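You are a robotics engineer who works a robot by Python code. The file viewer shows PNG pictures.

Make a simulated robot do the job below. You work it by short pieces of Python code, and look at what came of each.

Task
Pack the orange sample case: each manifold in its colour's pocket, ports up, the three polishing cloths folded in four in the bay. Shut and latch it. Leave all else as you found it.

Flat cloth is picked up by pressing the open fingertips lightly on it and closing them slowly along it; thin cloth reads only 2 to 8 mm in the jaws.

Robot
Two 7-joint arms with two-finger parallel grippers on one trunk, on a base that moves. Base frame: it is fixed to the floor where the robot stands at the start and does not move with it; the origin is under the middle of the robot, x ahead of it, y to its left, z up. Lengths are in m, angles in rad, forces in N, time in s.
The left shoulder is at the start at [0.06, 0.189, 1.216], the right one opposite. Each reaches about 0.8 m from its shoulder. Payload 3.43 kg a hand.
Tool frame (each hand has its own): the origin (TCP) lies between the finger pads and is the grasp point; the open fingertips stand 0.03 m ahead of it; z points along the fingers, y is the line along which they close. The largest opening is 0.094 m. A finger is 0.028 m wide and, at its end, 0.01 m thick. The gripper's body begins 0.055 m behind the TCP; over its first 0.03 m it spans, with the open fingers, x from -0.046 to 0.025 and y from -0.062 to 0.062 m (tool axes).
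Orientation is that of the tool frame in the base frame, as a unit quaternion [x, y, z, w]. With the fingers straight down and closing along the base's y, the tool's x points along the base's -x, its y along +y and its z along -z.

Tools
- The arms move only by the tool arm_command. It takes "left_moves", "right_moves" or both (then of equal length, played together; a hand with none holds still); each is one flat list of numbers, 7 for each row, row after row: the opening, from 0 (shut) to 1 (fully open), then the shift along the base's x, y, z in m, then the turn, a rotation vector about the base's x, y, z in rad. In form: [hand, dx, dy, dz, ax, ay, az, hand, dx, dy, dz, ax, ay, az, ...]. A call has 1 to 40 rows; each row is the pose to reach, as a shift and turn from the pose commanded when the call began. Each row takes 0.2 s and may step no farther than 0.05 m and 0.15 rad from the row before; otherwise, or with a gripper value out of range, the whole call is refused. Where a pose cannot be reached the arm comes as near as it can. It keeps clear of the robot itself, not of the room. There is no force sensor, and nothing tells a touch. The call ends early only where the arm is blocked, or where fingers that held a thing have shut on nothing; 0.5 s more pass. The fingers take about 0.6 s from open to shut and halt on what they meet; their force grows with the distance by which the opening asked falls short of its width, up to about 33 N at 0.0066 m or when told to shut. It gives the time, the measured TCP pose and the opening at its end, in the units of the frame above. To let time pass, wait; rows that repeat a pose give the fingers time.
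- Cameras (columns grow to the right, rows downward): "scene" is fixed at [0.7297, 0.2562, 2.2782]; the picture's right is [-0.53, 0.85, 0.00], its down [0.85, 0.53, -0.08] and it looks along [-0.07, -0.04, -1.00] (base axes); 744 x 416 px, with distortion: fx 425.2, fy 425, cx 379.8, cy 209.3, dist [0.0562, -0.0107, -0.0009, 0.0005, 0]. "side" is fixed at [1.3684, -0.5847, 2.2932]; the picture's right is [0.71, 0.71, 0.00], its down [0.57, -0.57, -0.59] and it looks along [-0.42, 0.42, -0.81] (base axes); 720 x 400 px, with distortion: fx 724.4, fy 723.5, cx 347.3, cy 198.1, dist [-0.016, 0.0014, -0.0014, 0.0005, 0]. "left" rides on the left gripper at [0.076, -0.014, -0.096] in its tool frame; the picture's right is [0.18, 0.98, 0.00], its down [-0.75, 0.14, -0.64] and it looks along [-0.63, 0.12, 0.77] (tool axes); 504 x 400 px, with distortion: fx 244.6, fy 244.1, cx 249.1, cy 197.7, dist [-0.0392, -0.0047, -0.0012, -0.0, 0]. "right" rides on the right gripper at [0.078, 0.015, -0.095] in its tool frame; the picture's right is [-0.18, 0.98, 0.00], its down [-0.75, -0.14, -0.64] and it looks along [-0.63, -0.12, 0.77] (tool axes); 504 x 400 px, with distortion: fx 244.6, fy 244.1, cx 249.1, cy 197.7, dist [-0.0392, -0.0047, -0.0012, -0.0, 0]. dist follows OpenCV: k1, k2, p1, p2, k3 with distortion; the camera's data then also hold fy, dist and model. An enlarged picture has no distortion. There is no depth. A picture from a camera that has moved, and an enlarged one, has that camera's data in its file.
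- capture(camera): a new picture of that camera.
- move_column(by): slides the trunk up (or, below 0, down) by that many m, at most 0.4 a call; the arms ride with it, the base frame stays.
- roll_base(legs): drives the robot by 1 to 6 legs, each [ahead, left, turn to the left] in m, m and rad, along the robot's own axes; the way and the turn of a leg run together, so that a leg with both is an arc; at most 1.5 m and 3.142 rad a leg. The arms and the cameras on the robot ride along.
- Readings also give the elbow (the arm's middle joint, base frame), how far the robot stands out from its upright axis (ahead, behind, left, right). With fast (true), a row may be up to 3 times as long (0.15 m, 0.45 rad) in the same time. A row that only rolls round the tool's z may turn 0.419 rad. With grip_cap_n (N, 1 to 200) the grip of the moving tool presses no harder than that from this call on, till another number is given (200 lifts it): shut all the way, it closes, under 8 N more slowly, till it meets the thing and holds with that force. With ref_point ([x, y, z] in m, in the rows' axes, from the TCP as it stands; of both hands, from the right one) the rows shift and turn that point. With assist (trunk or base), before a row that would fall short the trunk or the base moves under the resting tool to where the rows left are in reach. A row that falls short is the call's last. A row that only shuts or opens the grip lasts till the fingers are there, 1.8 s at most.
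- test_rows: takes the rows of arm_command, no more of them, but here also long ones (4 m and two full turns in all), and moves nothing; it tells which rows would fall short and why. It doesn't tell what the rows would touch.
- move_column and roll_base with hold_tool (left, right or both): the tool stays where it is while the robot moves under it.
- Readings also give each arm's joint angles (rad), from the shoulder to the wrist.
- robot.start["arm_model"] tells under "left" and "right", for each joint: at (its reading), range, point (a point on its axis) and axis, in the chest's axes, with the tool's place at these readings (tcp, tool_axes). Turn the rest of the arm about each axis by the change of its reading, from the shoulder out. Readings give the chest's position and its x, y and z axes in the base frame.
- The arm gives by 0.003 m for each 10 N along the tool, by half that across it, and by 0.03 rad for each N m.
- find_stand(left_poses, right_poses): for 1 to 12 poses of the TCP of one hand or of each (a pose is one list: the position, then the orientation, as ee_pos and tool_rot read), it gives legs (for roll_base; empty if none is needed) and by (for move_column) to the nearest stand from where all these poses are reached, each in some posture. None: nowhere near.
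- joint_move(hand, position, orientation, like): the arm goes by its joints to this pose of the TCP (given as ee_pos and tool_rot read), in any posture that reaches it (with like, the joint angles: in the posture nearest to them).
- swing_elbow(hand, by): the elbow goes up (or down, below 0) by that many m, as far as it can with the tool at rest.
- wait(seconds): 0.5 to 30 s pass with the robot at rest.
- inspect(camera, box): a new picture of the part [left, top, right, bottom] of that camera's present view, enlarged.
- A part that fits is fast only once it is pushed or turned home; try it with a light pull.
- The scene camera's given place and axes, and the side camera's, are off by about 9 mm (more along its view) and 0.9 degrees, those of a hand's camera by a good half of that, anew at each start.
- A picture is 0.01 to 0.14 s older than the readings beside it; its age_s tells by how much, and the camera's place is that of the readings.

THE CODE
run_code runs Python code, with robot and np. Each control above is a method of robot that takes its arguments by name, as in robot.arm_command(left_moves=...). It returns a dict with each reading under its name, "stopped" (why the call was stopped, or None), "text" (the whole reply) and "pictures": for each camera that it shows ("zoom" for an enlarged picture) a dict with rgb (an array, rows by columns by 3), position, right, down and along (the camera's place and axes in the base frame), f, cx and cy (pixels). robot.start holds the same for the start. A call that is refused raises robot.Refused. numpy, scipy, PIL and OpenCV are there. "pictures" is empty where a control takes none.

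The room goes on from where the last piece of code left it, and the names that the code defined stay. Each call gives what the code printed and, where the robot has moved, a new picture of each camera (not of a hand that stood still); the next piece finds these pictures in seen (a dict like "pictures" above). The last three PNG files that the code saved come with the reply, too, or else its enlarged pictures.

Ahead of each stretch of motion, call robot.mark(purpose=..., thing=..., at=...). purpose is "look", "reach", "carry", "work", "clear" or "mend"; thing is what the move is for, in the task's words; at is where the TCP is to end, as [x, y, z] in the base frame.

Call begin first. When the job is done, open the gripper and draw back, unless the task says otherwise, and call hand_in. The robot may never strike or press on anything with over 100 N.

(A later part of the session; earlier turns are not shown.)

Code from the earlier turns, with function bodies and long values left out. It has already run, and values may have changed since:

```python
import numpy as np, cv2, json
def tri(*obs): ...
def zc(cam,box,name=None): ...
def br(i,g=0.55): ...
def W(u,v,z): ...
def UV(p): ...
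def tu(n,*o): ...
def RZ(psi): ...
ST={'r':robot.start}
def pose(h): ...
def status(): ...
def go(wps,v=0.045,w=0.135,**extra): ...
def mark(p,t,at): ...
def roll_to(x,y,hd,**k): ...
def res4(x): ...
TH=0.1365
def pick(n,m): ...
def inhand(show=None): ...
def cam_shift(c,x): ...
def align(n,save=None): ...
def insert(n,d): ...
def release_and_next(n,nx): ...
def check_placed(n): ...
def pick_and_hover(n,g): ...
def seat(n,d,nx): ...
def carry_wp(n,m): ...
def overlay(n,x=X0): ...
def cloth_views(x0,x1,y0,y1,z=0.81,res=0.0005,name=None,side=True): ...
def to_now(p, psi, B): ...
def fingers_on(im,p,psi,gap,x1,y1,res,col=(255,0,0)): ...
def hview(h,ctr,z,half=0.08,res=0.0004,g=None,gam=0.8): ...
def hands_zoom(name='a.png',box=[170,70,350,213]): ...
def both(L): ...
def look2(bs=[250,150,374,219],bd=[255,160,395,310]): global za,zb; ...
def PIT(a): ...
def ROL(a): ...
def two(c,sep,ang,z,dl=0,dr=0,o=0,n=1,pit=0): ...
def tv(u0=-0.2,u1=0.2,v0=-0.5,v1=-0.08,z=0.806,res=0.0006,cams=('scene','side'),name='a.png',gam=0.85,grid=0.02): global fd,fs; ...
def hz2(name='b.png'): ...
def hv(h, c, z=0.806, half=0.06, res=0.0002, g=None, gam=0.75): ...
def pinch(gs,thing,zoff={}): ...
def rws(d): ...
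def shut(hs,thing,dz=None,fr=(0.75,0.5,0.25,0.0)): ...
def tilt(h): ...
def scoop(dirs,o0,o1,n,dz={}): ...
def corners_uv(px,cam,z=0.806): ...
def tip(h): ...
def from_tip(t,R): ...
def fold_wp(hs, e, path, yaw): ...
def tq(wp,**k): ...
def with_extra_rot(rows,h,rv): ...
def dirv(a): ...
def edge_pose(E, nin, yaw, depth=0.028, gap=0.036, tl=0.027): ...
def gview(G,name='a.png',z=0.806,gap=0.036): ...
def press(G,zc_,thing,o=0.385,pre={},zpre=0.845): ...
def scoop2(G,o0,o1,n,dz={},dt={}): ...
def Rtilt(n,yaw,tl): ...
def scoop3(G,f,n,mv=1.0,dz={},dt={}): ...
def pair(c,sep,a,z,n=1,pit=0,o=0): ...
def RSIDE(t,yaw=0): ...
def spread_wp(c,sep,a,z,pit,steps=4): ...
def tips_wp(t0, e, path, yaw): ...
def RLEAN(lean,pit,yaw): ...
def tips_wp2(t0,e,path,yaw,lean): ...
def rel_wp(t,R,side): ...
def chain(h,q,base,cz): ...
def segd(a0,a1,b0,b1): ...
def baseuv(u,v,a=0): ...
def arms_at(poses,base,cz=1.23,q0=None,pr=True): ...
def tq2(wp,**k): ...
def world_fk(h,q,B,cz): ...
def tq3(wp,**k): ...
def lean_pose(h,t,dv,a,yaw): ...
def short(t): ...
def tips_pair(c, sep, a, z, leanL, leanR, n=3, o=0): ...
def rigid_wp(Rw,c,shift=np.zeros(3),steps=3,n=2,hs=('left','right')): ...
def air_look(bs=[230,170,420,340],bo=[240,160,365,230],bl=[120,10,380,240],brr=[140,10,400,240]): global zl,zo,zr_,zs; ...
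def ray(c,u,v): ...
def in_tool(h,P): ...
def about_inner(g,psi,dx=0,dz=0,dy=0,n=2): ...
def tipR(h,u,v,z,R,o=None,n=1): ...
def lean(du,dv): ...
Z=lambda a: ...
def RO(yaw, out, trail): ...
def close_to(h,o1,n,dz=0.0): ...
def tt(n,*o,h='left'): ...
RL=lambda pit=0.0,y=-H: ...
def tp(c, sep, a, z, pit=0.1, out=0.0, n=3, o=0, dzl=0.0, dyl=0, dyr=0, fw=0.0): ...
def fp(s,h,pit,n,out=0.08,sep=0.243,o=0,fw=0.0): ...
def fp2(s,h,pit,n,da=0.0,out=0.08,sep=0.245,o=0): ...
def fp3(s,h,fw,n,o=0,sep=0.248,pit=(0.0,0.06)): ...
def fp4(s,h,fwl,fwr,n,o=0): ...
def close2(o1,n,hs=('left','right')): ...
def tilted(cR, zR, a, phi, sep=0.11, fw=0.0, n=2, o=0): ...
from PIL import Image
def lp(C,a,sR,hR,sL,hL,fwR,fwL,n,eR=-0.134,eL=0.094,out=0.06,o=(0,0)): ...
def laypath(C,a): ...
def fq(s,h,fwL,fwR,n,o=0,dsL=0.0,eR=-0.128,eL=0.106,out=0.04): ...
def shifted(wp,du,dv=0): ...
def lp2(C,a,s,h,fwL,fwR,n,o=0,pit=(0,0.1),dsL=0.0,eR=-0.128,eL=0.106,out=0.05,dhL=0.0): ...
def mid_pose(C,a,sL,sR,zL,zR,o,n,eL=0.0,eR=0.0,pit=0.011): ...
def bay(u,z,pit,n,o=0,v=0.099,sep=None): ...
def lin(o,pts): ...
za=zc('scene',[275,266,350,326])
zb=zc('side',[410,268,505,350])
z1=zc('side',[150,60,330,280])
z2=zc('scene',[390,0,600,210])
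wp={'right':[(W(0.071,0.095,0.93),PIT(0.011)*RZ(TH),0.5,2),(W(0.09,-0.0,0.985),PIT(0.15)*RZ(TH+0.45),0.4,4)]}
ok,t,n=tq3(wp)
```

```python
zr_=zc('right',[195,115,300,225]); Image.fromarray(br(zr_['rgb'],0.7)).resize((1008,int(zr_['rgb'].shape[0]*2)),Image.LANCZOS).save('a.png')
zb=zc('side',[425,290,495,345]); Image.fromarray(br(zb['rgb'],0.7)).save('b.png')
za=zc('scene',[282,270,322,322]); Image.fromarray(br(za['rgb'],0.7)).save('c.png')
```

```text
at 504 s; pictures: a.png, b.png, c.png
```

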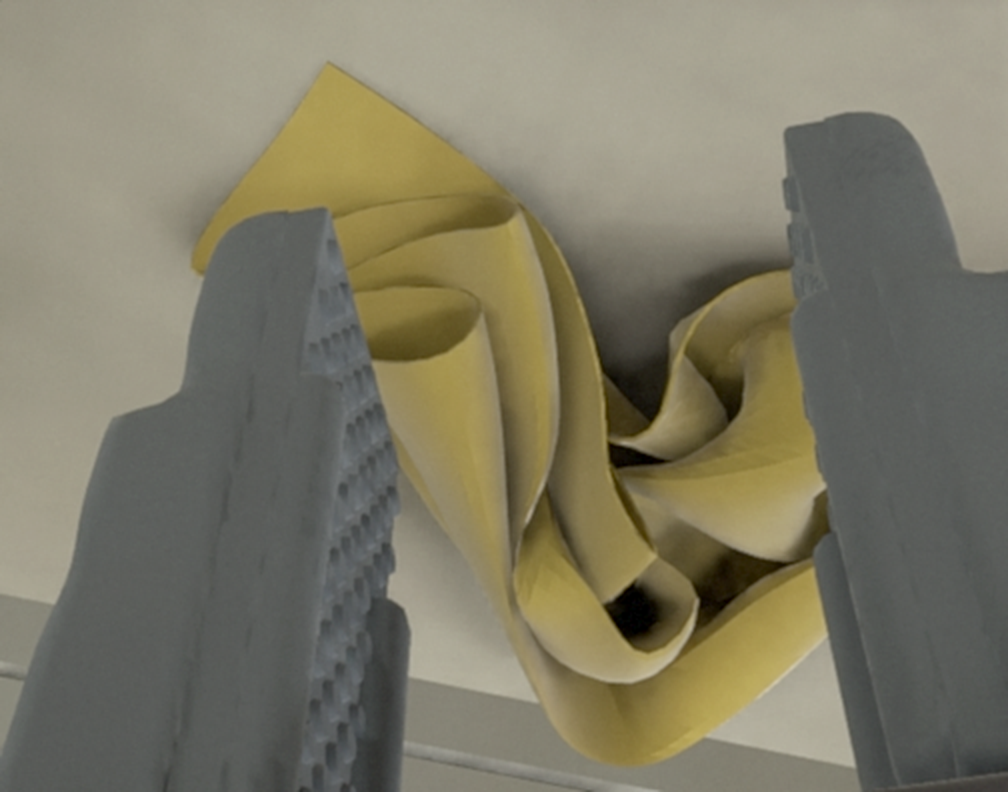

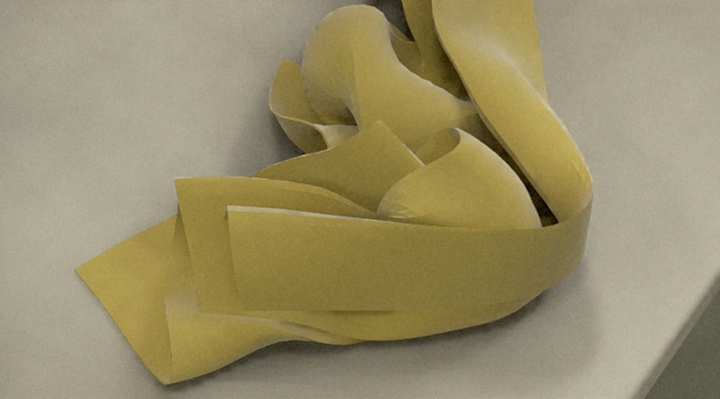

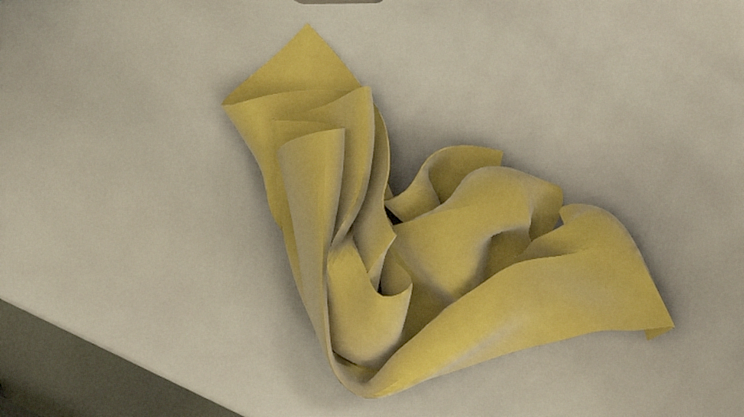

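```python
def match(name,c1,pts,c2,poly):
    poly=np.array(poly,float); P=np.vstack([poly[i]+np.outer(np.linspace(0,1,25),poly[i+1]-poly[i]) for i in range(len(poly)-1)])
    for a in pts:
        best=min((tri((c1,*a),(c2,*b)) for b in P),key=lambda x:x[1][0]); print(name,UV(best[0]),best[1])
match('ridge3',za,[(345,130),(342,165),(337,200),(329,245)],zb,[(228,207),(300,212),(380,218),(460,226),(540,228)])
match('ridge3 R',zr_,[(241,155),(246,190),(250,235),(253,275)],zb,[(228,207),(300,212),(380,218),(460,226),(540,228)])
match('ridge2',za,[(371,88),(375,130),(370,170),(355,210)],zb,[(176,179),(250,178),(320,190),(378,213)])
match('ridge2 R',zr_,[(260,103),(272,145),(278,195),(274,240)],zb,[(176,179),(250,178),(320,190),(378,213)])
match('skirt edge',za,[(279,150),(285,195),(298,250)],zb,[(238,310),(320,311),(400,311),(500,302)])
match('low fold',za,[(224,104),(250,150),(270,200)],zb,[(168,384),(230,360),(280,341),(350,345)])
tu('K1',(za,309,24),(zr_,164,31.5)); tu('K1',(zb,76,269),(zr_,164,31.5)); tu('K1',(za,309,24),(zb,76,269))
```

```text
ridge3 [ 0.2934 -0.2165  0.8237] [0.0002, 0.0002]
ridge3 [ 0.3061 -0.2108  0.8278] [0.0001, 0.0001]
ridge3 [ 0.3193 -0.2055  0.8331] [0.0, 0.0]
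ridge3 [ 0.336  -0.1994  0.8406] [0.0, 0.0]
ridge3 R [ 0.2931 -0.2184  0.8259] [0.0004, 0.0004]
ridge3 R [ 0.3043 -0.2137  0.8308] [0.0001, 0.0001]
ridge3 R [ 0.32   -0.2077  0.8373] [0.0, 0.0]
ridge3 R [ 0.334  -0.2026  0.8439] [0.0001, 0.0001]
ridge2 [ 0.2738 -0.215   0.8174] [0.0002, 0.0002]
ridge2 [ 0.2883 -0.2055  0.8202] [0.0001, 0.0001]
ridge2 [ 0.3036 -0.1995  0.8246] [0.0, 0.0]
ridge2 [ 0.32   -0.1971  0.8315] [0.0, 0.0]
ridge2 R [ 0.2736 -0.2168  0.8195] [0.0003, 0.0003]
ridge2 R [ 0.2867 -0.2089  0.8237] [0.0002, 0.0002]
ridge2 R [ 0.3051 -0.2011  0.8285] [0.0001, 0.0001]
ridge2 R [ 0.3234 -0.1973  0.8334] [0.0, 0.0]
skirt edge [ 0.3143 -0.2394  0.8152] [0.0002, 0.0002]
skirt edge [ 0.3299 -0.2286  0.8165] [0.0001, 0.0001]
skirt edge [ 0.3486 -0.2136  0.8151] [0.0002, 0.0002]
low fold [ 0.3079 -0.2707  0.8073] [0.0002, 0.0002]
low fold [ 0.3204 -0.2514  0.8101] [0.0001, 0.0001]
low fold [ 0.3355 -0.2343  0.8107] [0.0, 0.0]
K1 [ 0.2625 -0.2539  0.8071] [0.0013, 0.0013]
K1 [ 0.2634 -0.2552  0.8065] [0.0001, 0.0001]
K1 [ 0.2626 -0.2534  0.8024] [0.0001, 0.0001]
at 504 s; pictures: none, as the robot has not moved
```

```python
psi=0.38; d2=np.array([np.cos(psi),np.sin(psi)]); o2=np.array([d2[1],-d2[0]])
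Ry=lean(*(0.2*d2+0.45*o2))*RZ(TH+psi)
Pp=np.array([0.3097,-0.2108])+0.002*o2; gapY=0.026
tipc=W(Pp[0],Pp[1],0.8155)+Ry.apply([0,-gapY/2,0]); ax=Ry.apply([0,0,1])
gY=from_tip(tipc,Ry); print(UV(gY))
oY=gapY/0.094
wp={'right':[(gY-ax*0.075,Ry,oY,4),(gY-ax*0.028,Ry,oY,2)]}
print(tq3({'right':wp['right']+[(gY,Ry,oY,2)]}))
mark('reach','yellow polishing cloth',gY); r=go(wp); status()
zr_=zc('right',[170,70,350,213]); Image.fromarray(br(zr_['rgb'],0.7)).resize((1008,792),Image.LANCZOS).save('a.png')
zb=zc('side',[415,270,505,345]); Image.fromarray(br(zb['rgb'],0.7)).save('b.png')
```

```text
[ 0.3041 -0.2138  0.8476]
(True, 'every row is in reach', 9)
left [0.7986 0.3151 0.9996] uv [0.1328 0.0341 0.9996] rot [ 0.0338 -0.0444 -1.1369] gap 0.0274 q [0.124, 0.777, -0.091, 2.108, 0.031, 0.293, -1.428]
right [0.9909 0.1013 0.8719] uv [ 0.2942 -0.2039  0.8719] rot [-0.39   -0.3083  0.5064] gap 0.0266 q [-0.497, 1.408, 0.168, 0.798, -0.724, 0.75, 0.653]
t 505.7 base [0.4003, 0.0265, 0.131] chest [0.403, 0.026, 1.2344] stopped None
at 506 s; pictures: scene, right, side, a.png, b.png
```

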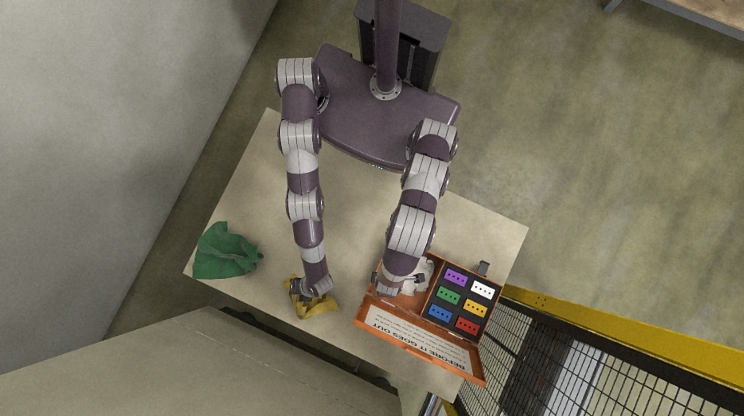

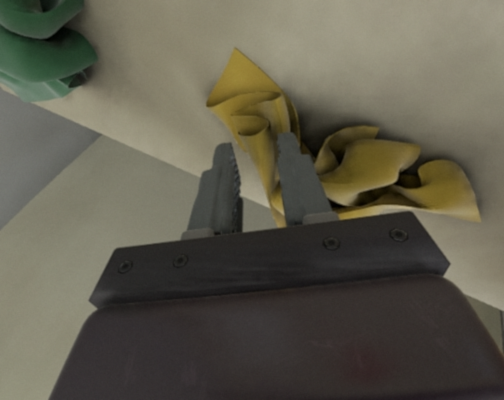

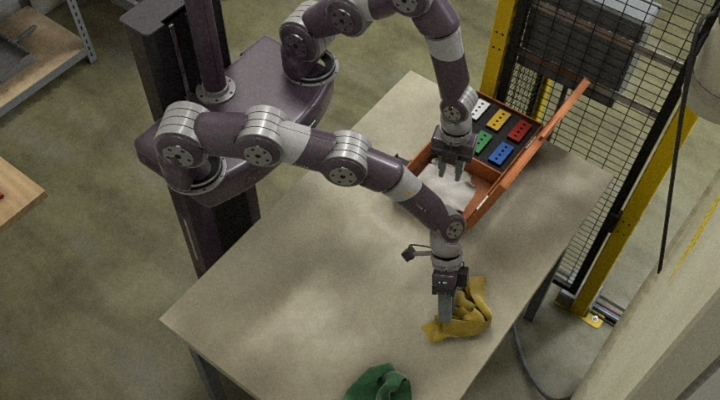

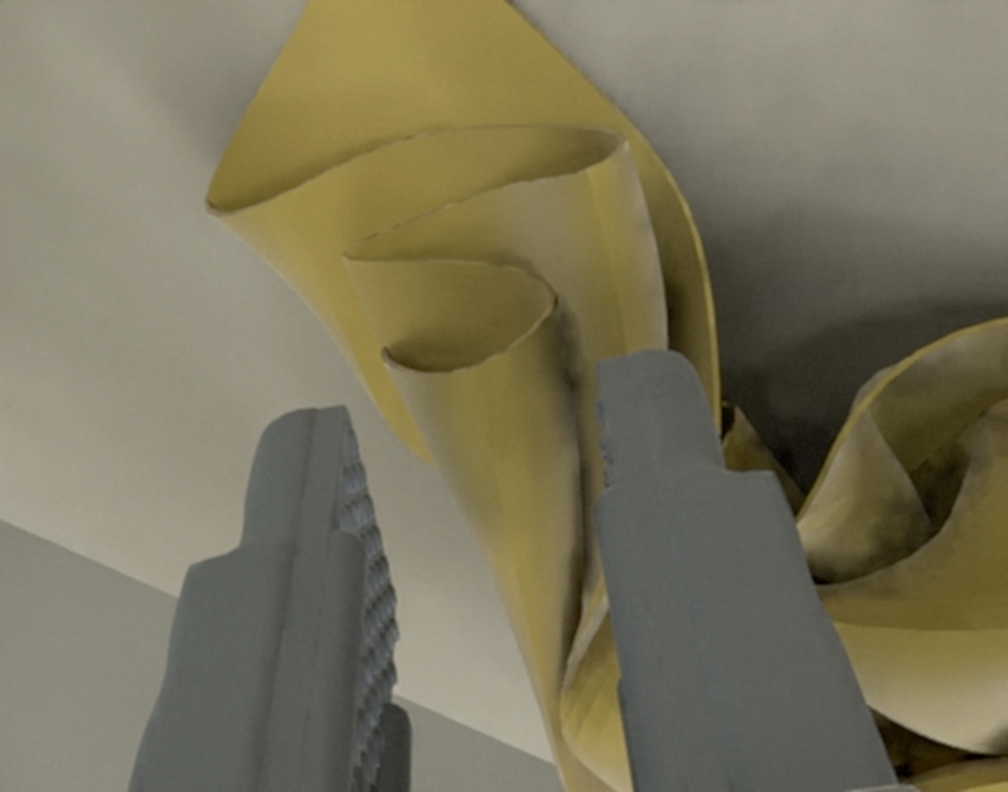

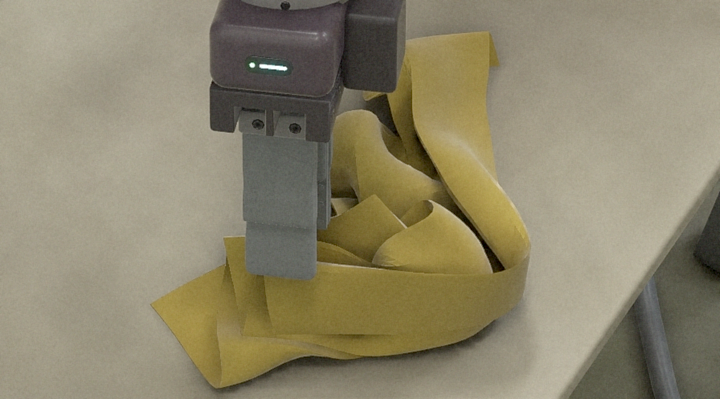

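```python
r=go({'right':[(gY-ax*0.001+Ry.apply([0,0.0008,0]),Ry,oY,3)]}); status()
zr_=zc('right',[170,70,350,213]); Image.fromarray(br(zr_['rgb'],0.7)).resize((1008,792),Image.LANCZOS).save('a.png')
zb=zc('side',[415,270,505,345]); Image.fromarray(br(zb['rgb'],0.7)).save('b.png')
```

```text
left [0.7986 0.3152 0.9996] uv [0.1328 0.0342 0.9996] rot [ 0.0338 -0.0444 -1.1369] gap 0.0274 q [0.124, 0.778, -0.091, 2.107, 0.031, 0.293, -1.428]
right [1.0016 0.0936 0.8482] uv [ 0.3038 -0.2129  0.8482] rot [-0.3883 -0.3148  0.5048] gap 0.0266 q [-0.475, 1.525, 0.122, 0.696, -0.712, 0.757, 0.613]
t 506.6 base [0.4003, 0.0265, 0.131] chest [0.4028, 0.0261, 1.2344] stopped None
at 507 s; pictures: scene, right, side, a.png, b.png
```

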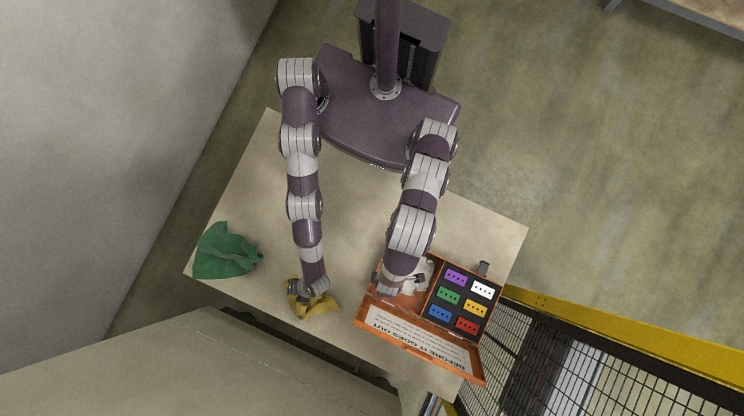

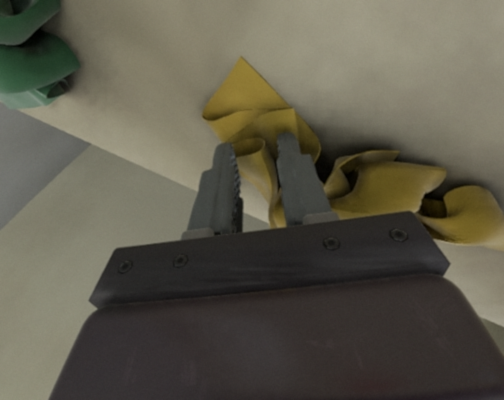

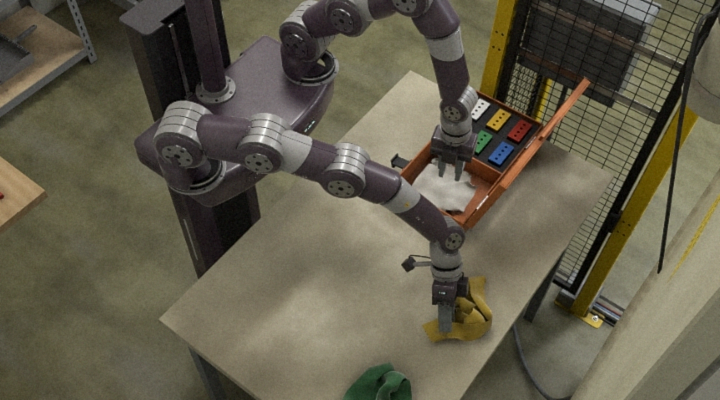

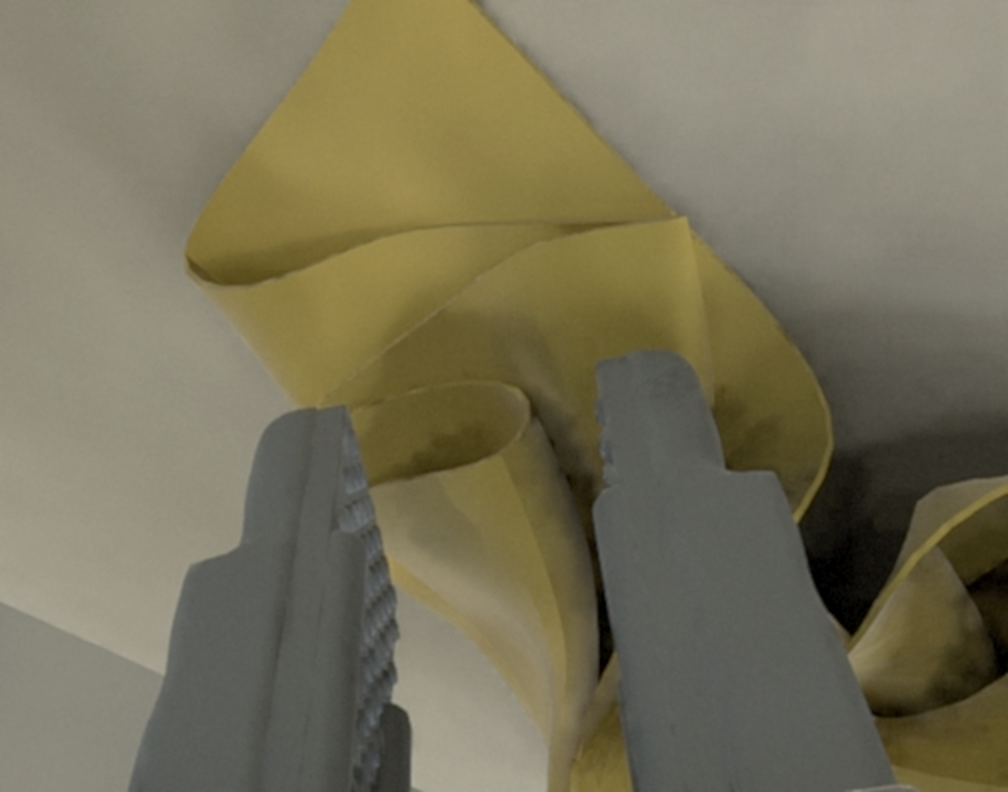

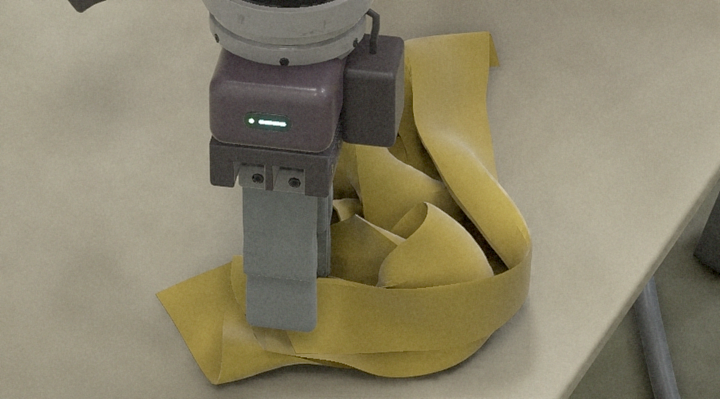

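```python
def matcht(name,c1,pts,c2,poly,h='right'):
    poly=np.array(poly,float); P=np.vstack([poly[i]+np.outer(np.linspace(0,1,25),poly[i+1]-poly[i]) for i in range(len(poly)-1)]); p0,R0_=pose(h)
    for a in pts:
        best=min((tri((c1,*a),(c2,*b)) for b in P),key=lambda x:x[1][0]); print(name,UV(best[0]),'tool',R0_.inv().apply(best[0]-p0).round(4),best[1])
matcht('ridge3',zr_,[(265,208),(278,230),(288,260),(294,300),(292,340)],zb,[(240,288),(325,291),(360,289),(400,288),(480,277)])
matcht('skirt',zr_,[(196,282),(225,312),(262,356)],zb,[(290,352),(330,352),(400,348),(470,330)])
tt('tipcorner',(zr_,173,203),(zb,248,322),h='right')
```

```text
ridge3 [ 0.3036 -0.2222  0.8164] tool [0.01   0.0059 0.031 ] [0.0003, 0.0003]
ridge3 [ 0.3096 -0.2178  0.8158] tool [0.0031 0.0082 0.0321] [0.0001, 0.0001]
ridge3 [ 0.3171 -0.2131  0.8167] tool [-0.0057  0.0096  0.0323] [0.0, 0.0]
ridge3 [ 0.3261 -0.2082  0.8203] tool [-0.0164  0.0096  0.0306] [0.0, 0.0]
ridge3 [ 0.3342 -0.2048  0.826 ] tool [-0.0262  0.0077  0.0272] [0.0001, 0.0001]
skirt [ 0.3373 -0.2348  0.8191] tool [-0.0155 -0.0158  0.0443] [0.0001, 0.0001]
skirt [ 0.347  -0.2255  0.8176] tool [-0.0277 -0.0101  0.0458] [0.0, 0.0]
skirt [ 0.3616 -0.2117  0.8169] tool [-0.0461 -0.0022  0.0469] [0.0001, 0.0001]
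tipcorner [ 0.305 -0.243  0.823] tool [ 0.016 -0.015  0.033] [0.0023, 0.0023]
at 507 s; pictures: none, as the robot has not moved
```

```python
Ry2=lean(*(0.08*d2+0.2*o2))*RZ(TH+psi)
Pp2=np.array([0.3097,-0.2108])+0.0015*o2+0.003*d2
def yp(gap,z=0.811): return from_tip(W(Pp2[0],Pp2[1],z)+Ry2.apply([0,-gap/2,0]),Ry2)
mark('work','yellow polishing cloth',yp(0.0))
r=go({'right':[(yp(0.03),Ry2,0.03/0.094,3),(yp(0.013),Ry2,0.013/0.094,3)]}); status(); print(yp(0.013))
zr_=zc('right',[170,70,350,213]); Image.fromarray(br(zr_['rgb'],0.7)).resize((1008,792),Image.LANCZOS).save('a.png')
zb=zc('side',[415,270,505,345]); Image.fromarray(br(zb['rgb'],0.7)).save('b.png')
```

```text
left [0.7984 0.3152 0.9997] uv [0.1326 0.0342 0.9997] rot [ 0.0338 -0.0444 -1.1369] gap 0.0274 q [0.124, 0.778, -0.091, 2.108, 0.031, 0.293, -1.428]
right [1.0092 0.0955 0.8417] uv [ 0.3115 -0.2121  0.8417] rot [-0.1722 -0.1297  0.5187] gap 0.0106 q [-0.379, 1.778, -0.119, 0.454, -0.243, 0.956, 0.126]
t 508.3 base [0.4003, 0.0265, 0.131] chest [0.4027, 0.0261, 1.2344] stopped None
[1.0086 0.0952 0.8416]
at 508 s; pictures: scene, right, side, a.png, b.png
```

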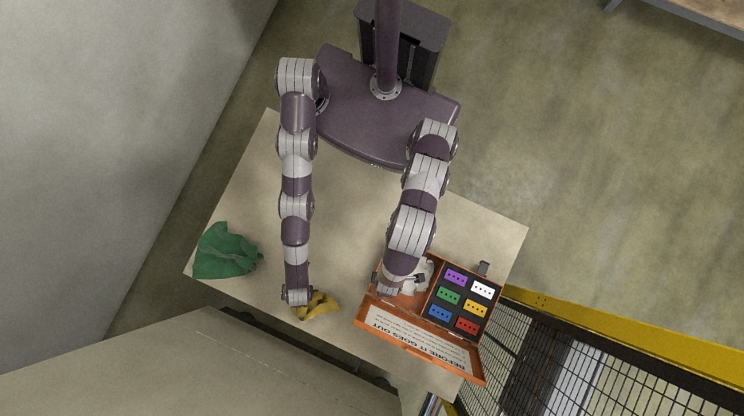

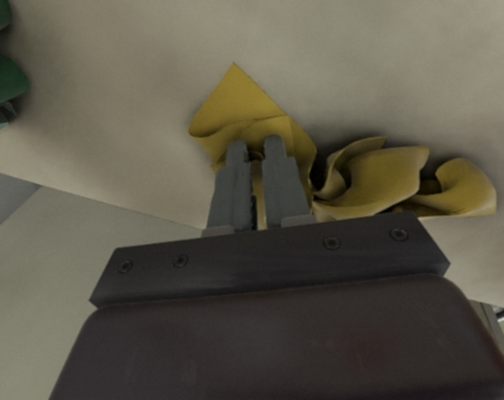

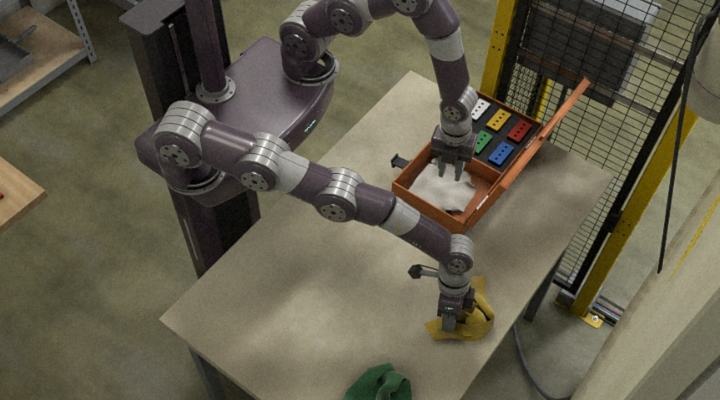

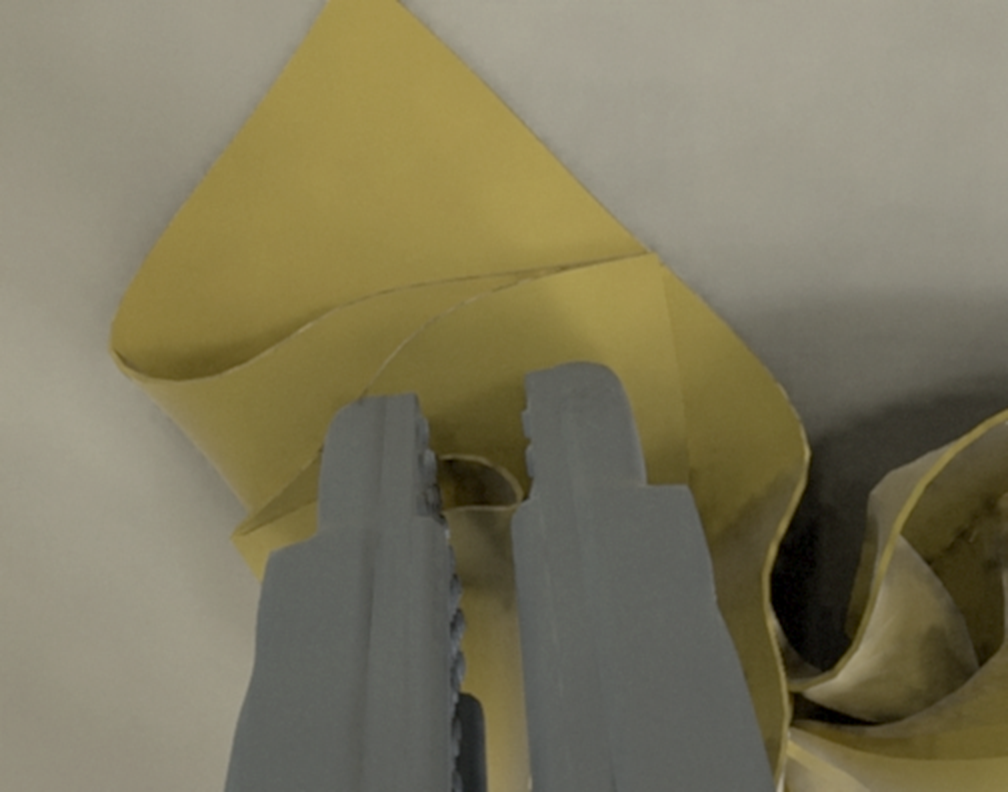

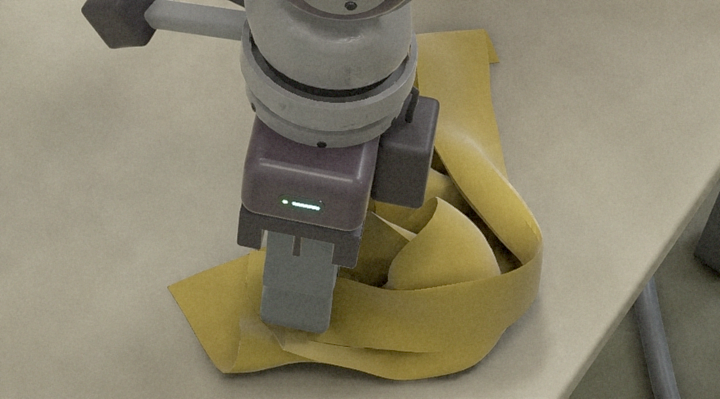

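```python
r=go({'right':[(yp(0.002),Ry2,0.0,3)]}); print(r['right_finger_gap'],r['right_ee_pos'])
Ry3=PIT(0.15)*RZ(TH+psi+0.15)
mark('carry','yellow polishing cloth',W(0.29,-0.24,0.895))
r=go({'right':[(W(0.30,-0.225,0.89),Ry3,0.0,3)]}); status()
zr_=zc('right',[150,50,390,240]); Image.fromarray(br(zr_['rgb'],0.7)).save('a.png')
zb=zc('side',[400,250,520,350]); Image.fromarray(br(zb['rgb'],0.7)).save('b.png')
```

```text
0.0022 [1.0062, 0.0997, 0.8405]
left [0.7984 0.315  0.9997] uv [0.1326 0.034  0.9997] rot [ 0.0338 -0.0444 -1.1369] gap 0.0274 q [0.124, 0.778, -0.091, 2.108, 0.031, 0.293, -1.428]
right [0.9989 0.0803 0.8903] uv [ 0.2993 -0.2258  0.8903] rot [-0.0326 -0.155   0.665 ] gap 0.0021 q [-0.311, 1.442, -0.148, 1.08, -0.084, 0.62, -0.157]
t 511.3 base [0.4003, 0.0265, 0.131] chest [0.4028, 0.0259, 1.2345] stopped None
at 511 s; pictures: scene, right, side, a.png, b.png
```

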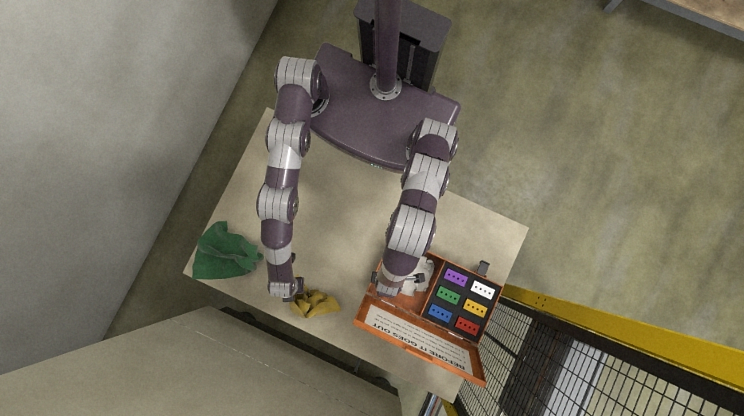

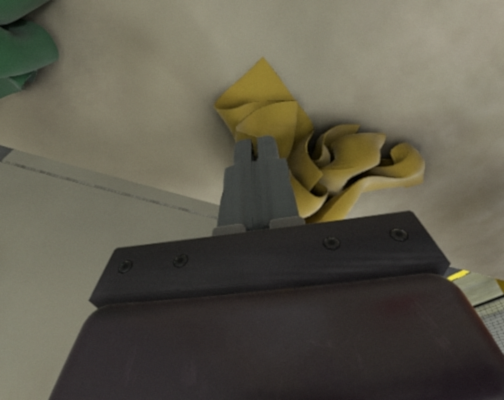

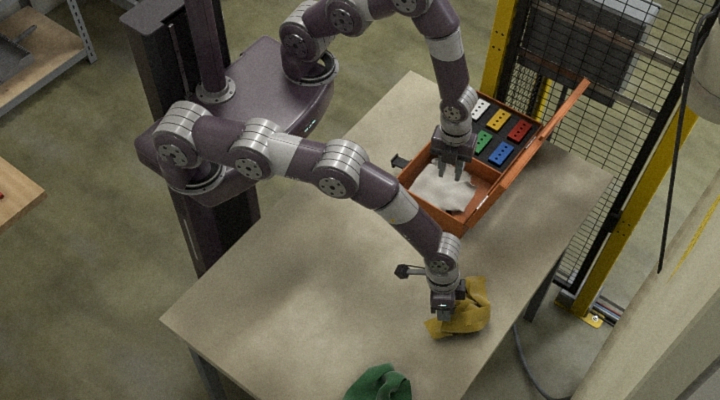

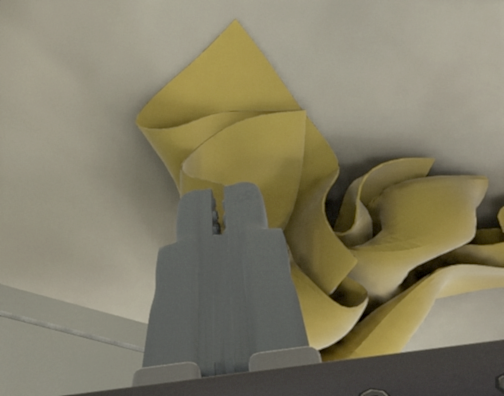

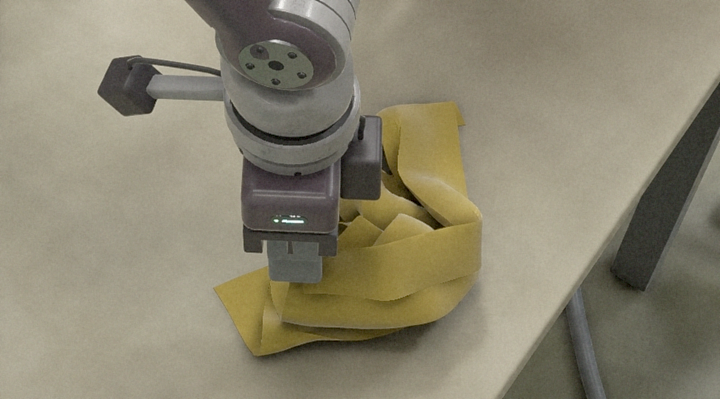

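```python
wp={'right':[(W(0.265,-0.285,0.905),PIT(0.1)*RZ(TH+0.9),0.0,3),(W(0.215,-0.35,0.895),PIT(0.05)*RZ(TH+1.27),0.0,3)],
    'left':[(W(0.14,-0.02,0.99),PIT(0.05)*RZ(TH-1.45),0.38,3),(W(0.16,-0.09,0.97),PIT(0.05)*RZ(TH-1.65),0.44,3)]}
ok,t,n=tq3(wp); print(ok,t,n)
if ok:
    mark('work','yellow polishing cloth',wp['right'][-1][0]); r=go(wp); status()
    tv(0.16,0.42,-0.38,-0.02,res=0.0005,name='a.png',gam=0.8)
    zb=zc('side',[400,262,510,350]); za=zc('scene',[270,255,345,320]); Image.fromarray(br(np.vstack([zb['rgb'],za['rgb'][:,:720]]),0.7)).save('b.png')
```

```text
True every row is in reach 6
left [0.8421 0.1948 0.9696] uv [ 0.1595 -0.091   0.9696] rot [ 0.0441 -0.0353 -1.5124] gap 0.0414 q [-0.204, 0.902, -0.075, 1.941, -0.037, 0.321, -1.41]
right [ 0.9322 -0.0539  0.8947] uv [ 0.2149 -0.3496  0.8947] rot [-0.0283 -0.0413  1.4077] gap 0.0022 q [-0.087, 1.141, 0.016, 1.559, -0.012, 0.379, -1.175]
t 513.2 base [0.4003, 0.0265, 0.131] chest [0.4027, 0.0254, 1.2345] stopped None
at 513 s; pictures: scene, right, left, side, a.png, b.png
```

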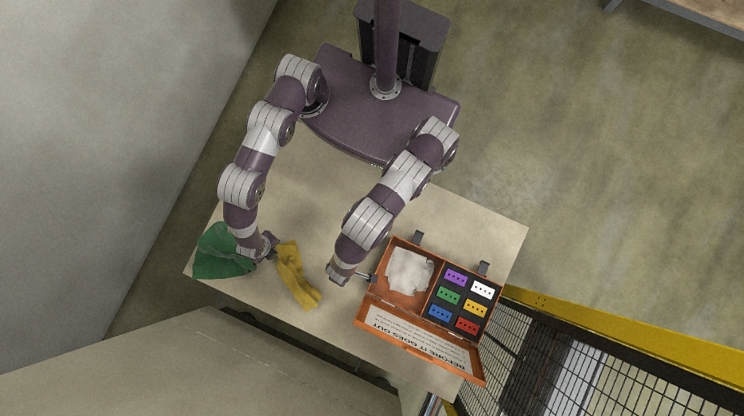

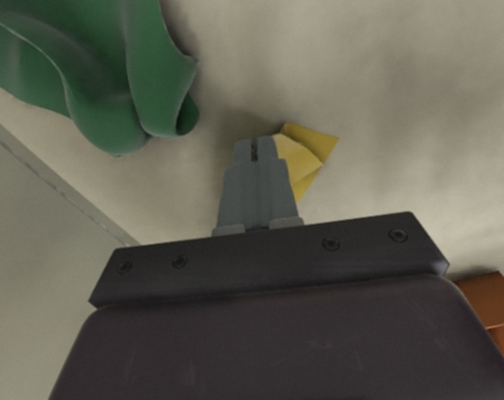

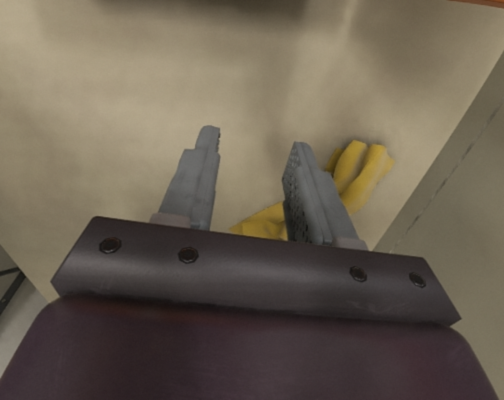

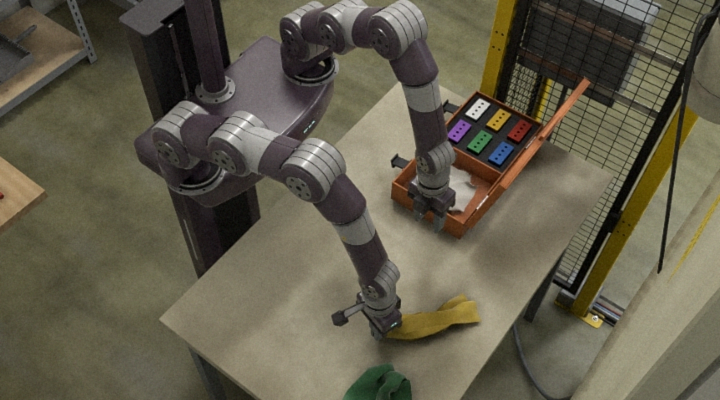

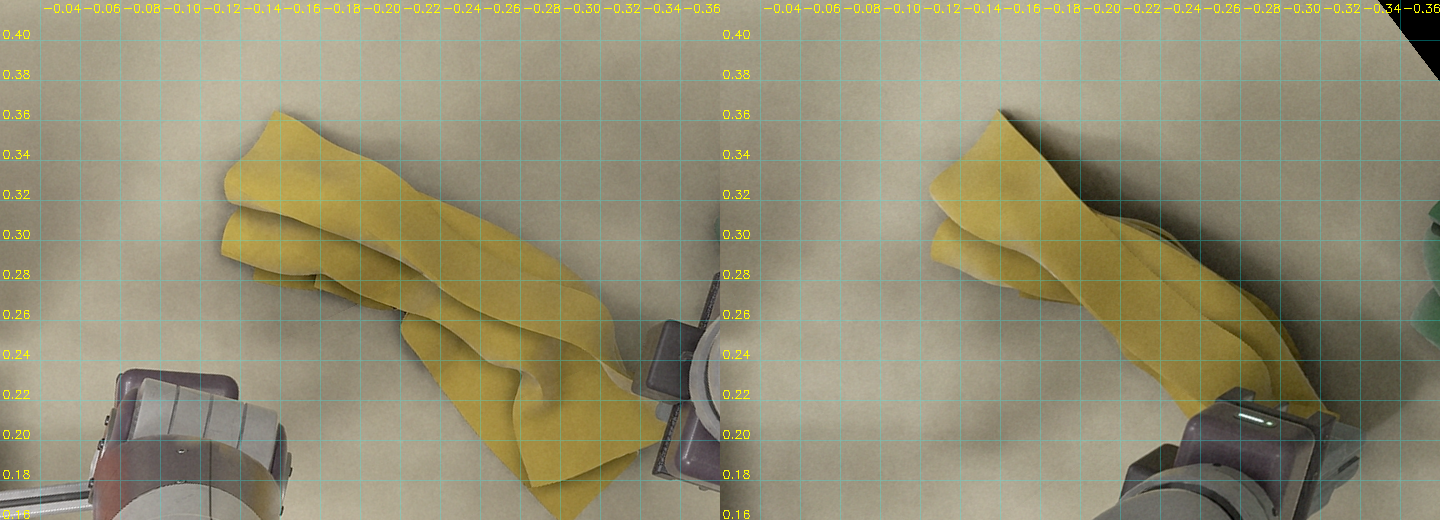

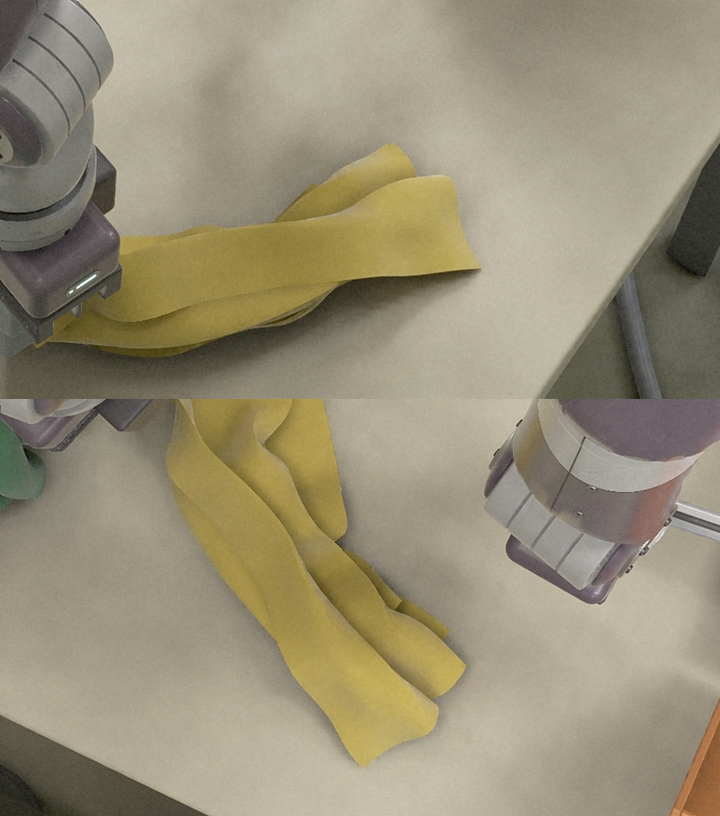

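```python
K3=tu('K3',(zb,481,269),(za,364,767-399)); match('edge',za,[(345,735-399),(322,705-399),(285,665-399)],zb,[(481,269),(420,274),(350,281),(280,287)]); tu('ridge end',(zb,448,176),(za,439,716-399))
nin=np.arctan2(0.49,-0.87)
for du in (0,0.02,0.04):
    p,R,n_=edge_pose((0.3567-du,-0.173),nin,-2.08,depth=0.032,gap=0.041,tl=0.015); R=PIT(0.013)*R
    wp={'left':[([*p[:2],0.88],R,0.44),([*p[:2],0.833],R,0.44)]}
    ok,t,n=tq3(wp); print(du,ok,t[:200])
```

```text
K3 [ 0.3653 -0.1568  0.8017] [0.0001, 0.0001]
edge [ 0.353  -0.1727  0.8088] [0.0002, 0.0002]
edge [ 0.3419 -0.1896  0.8191] [0.0003, 0.0003]
edge [ 0.3285 -0.214   0.837 ] [0.0001, 0.0001]
ridge end [ 0.3242 -0.13    0.8141] [0.0026, 0.0026]
0 False left hand would fall short: row 5, 6, 7, 8, 9, 10 (row 5: joint 6 at its end (1 is at the shoulder); short by 0.014 m and 0.017 rad; no clear posture reaches the last pose from here; it does with the 
0.02 False left hand would fall short: row 5, 6, 7, 8, 9 (row 5: joint 6 at its end (1 is at the shoulder); short by 0.01 m and 0.017 rad; no clear posture reaches the last pose from here; it does with the base 
0.04 False left hand would fall short: row 6, 7, 8 (row 6: joint 6 at its end (1 is at the shoulder); short by 0.02 m and 0.017 rad; no clear posture reaches the last pose from here; it does with the base 0.1 m
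at 513 s; pictures: scene, side
```

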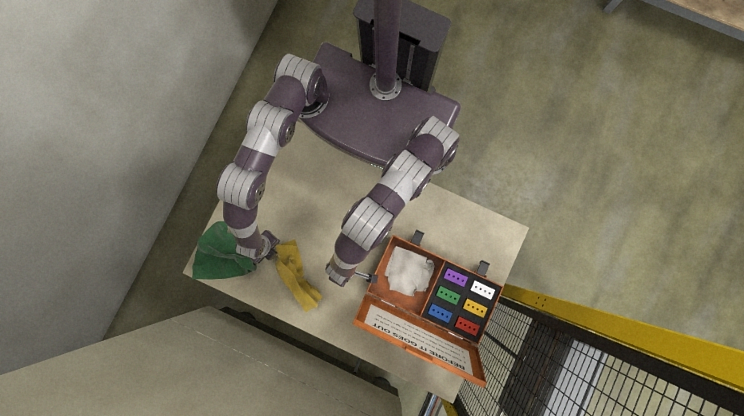

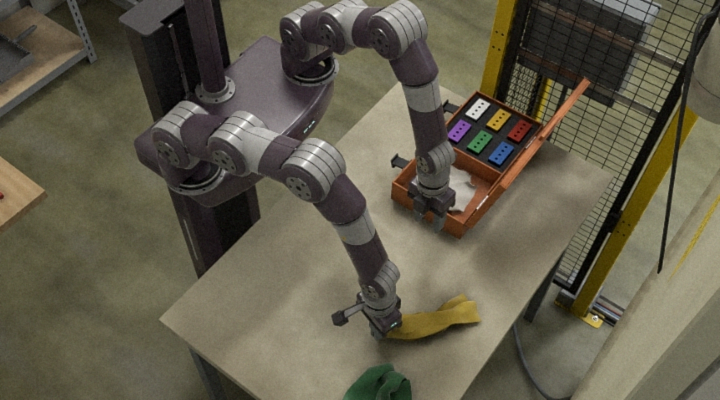

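```python
def inner_pose(P,z,psi,ln,gap,sgn=1,pit=0.013):
    # P: inner pad's tip edge; outer finger lies toward sgn*tool y; ln: lean toward the outer side
    ov=sgn*np.array([-np.sin(psi),np.cos(psi)]); R=lean(*(ln*ov+np.array([pit,0])))*RZ(TH+psi)
    return from_tip(W(P[0],P[1],z)+R.apply([0,sgn*gap/2,0]),R),R
ed=np.array([-0.54,-0.84]); nn=np.array([-0.84,0.54]); Pi=np.array([0.3653,-0.1568])+0.019*ed+0.031*nn; print(Pi)
ps0=np.arctan2(ed[1],ed[0]); print(ps0)
pA,RA=inner_pose(Pi,0.86,ps0,0.22,0.041); pB,RB=inner_pose(Pi,0.83,ps0,0.22,0.041); pC,RC=inner_pose(Pi,0.8075,ps0,0.22,0.041)
Pf=np.array([0.252,-0.135]); pD,RD=inner_pose(Pf,0.8055,-1.87,0.0,0.041)
print(tq3({'left':[(pA,RA,0.44),(pB,RB,0.44),(pC,RC,0.44),(pD,RD,0.44)]}))
wp={'left':[(pA,RA,0.44,4),(pB,RB,0.44,2)]}
ok,t,n=tq3(wp)
if ok:
    mark('reach','yellow polishing cloth',pC); r=go(wp); status()
    zl=zc('left',[170,70,350,213]); Image.fromarray(br(zl['rgb'],0.7)).save('a.png')
    Image.fromarray(hv('left',(0.335,-0.165),z=0.81,half=0.06)).save('b.png')
```

```text
[ 0.329 -0.156]
-2.1421338066285234
(True, 'every row is in reach', 14)
left [1.031  0.148  0.8641] uv [ 0.3403 -0.1631  0.8641] rot [ 0.1501 -0.2264 -1.9968] gap 0.0414 q [-0.232, 1.662, -0.218, 0.792, 0.112, 0.688, -1.991]
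right [ 0.9324 -0.0546  0.8944] uv [ 0.215  -0.3504  0.8944] rot [-0.0261 -0.0392  1.4077] gap 0.0022 q [-0.087, 1.14, 0.016, 1.56, -0.016, 0.379, -1.169]
t 516.2 base [0.4003, 0.0265, 0.131] chest [0.4035, 0.0247, 1.2343] stopped None
at 516 s; pictures: scene, left, side, a.png, b.png
```

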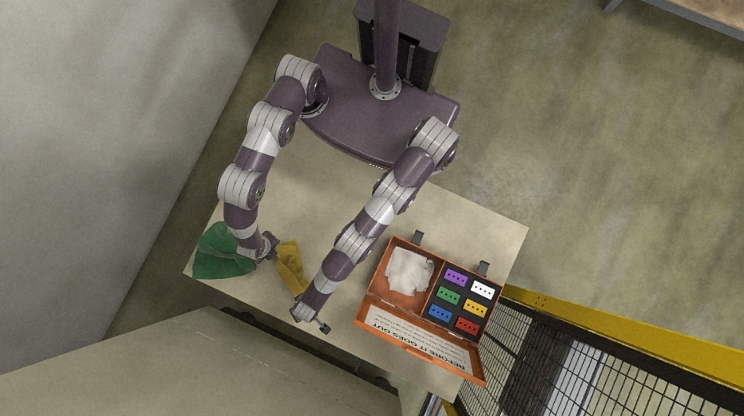

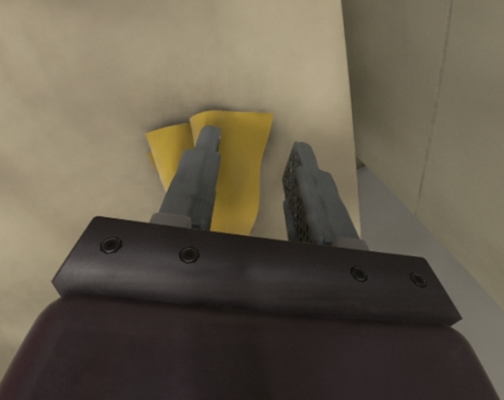

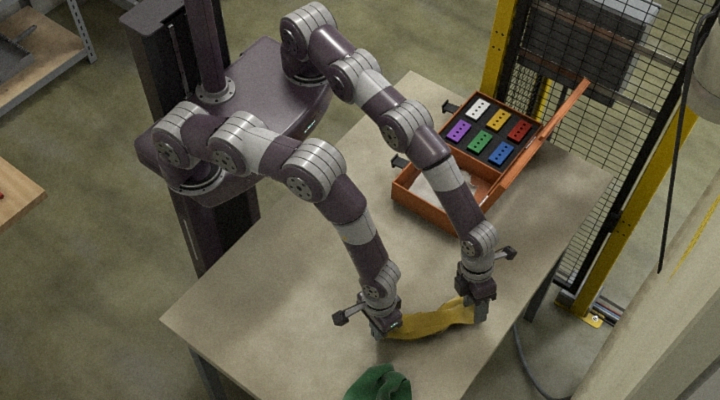

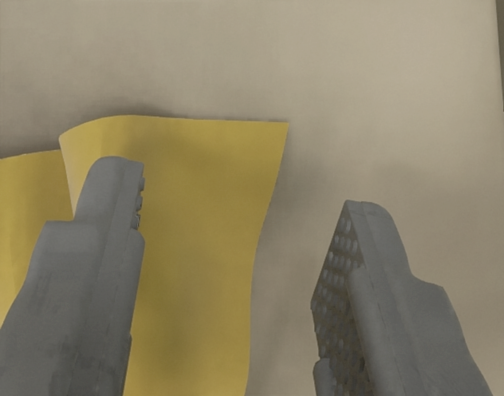

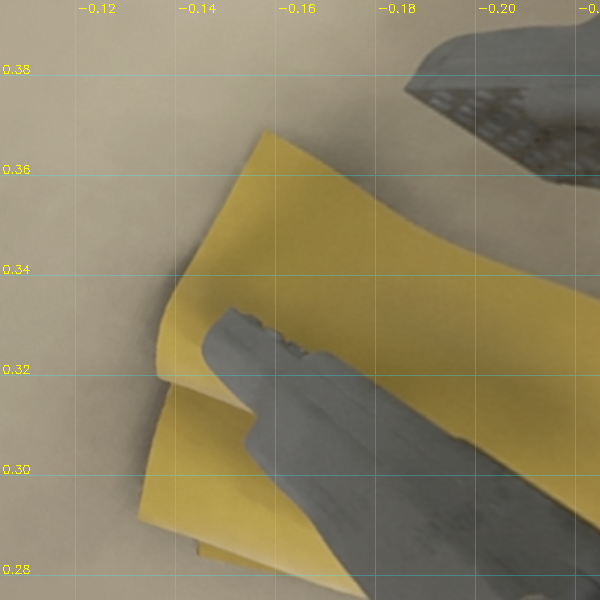

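```python
Pi2=Pi-0.002*nn-0.001*ed
pC,RC=inner_pose(Pi2,0.8068,ps0,0.22,0.041)
pM,RM=inner_pose((Pi2+Pf)/2+[0.002,0.004],0.8062,(ps0-1.87)/2,0.12,0.041)
pD,RD=inner_pose(Pf,0.8052,-1.87,0.0,0.041)
mark('work','yellow polishing cloth',pD)
r=go({'left':[(pC,RC,0.44,2),(pM,RM,0.44,3),(pD,RD,0.44,3)]}); status(); print(pD,tilt('left'))
zl=zc('left',[170,70,350,213]); Image.fromarray(br(zl['rgb'],0.7)).save('a.png')
zb=zc('side',[390,255,510,345]); Image.fromarray(br(zb['rgb'],0.7)).save('b.png')
```

```text
left [0.9608 0.1605 0.8389] uv [ 0.2724 -0.1411  0.8389] rot [ 0.0182 -0.0091 -1.7364] gap 0.0413 q [-0.251, 1.552, -0.127, 1.0, -0.009, 0.698, -1.616]
right [ 0.9323 -0.0546  0.8945] uv [ 0.2149 -0.3503  0.8945] rot [-0.0261 -0.0392  1.4077] gap 0.0022 q [-0.087, 1.141, 0.016, 1.559, -0.016, 0.379, -1.169]
t 518.3 base [0.4003, 0.0265, 0.131] chest [0.4026, 0.0249, 1.2343] stopped None
[0.9596 0.1604 0.8355] [0.0178 0.0018]
at 518 s; pictures: scene, left, side, a.png, b.png
```

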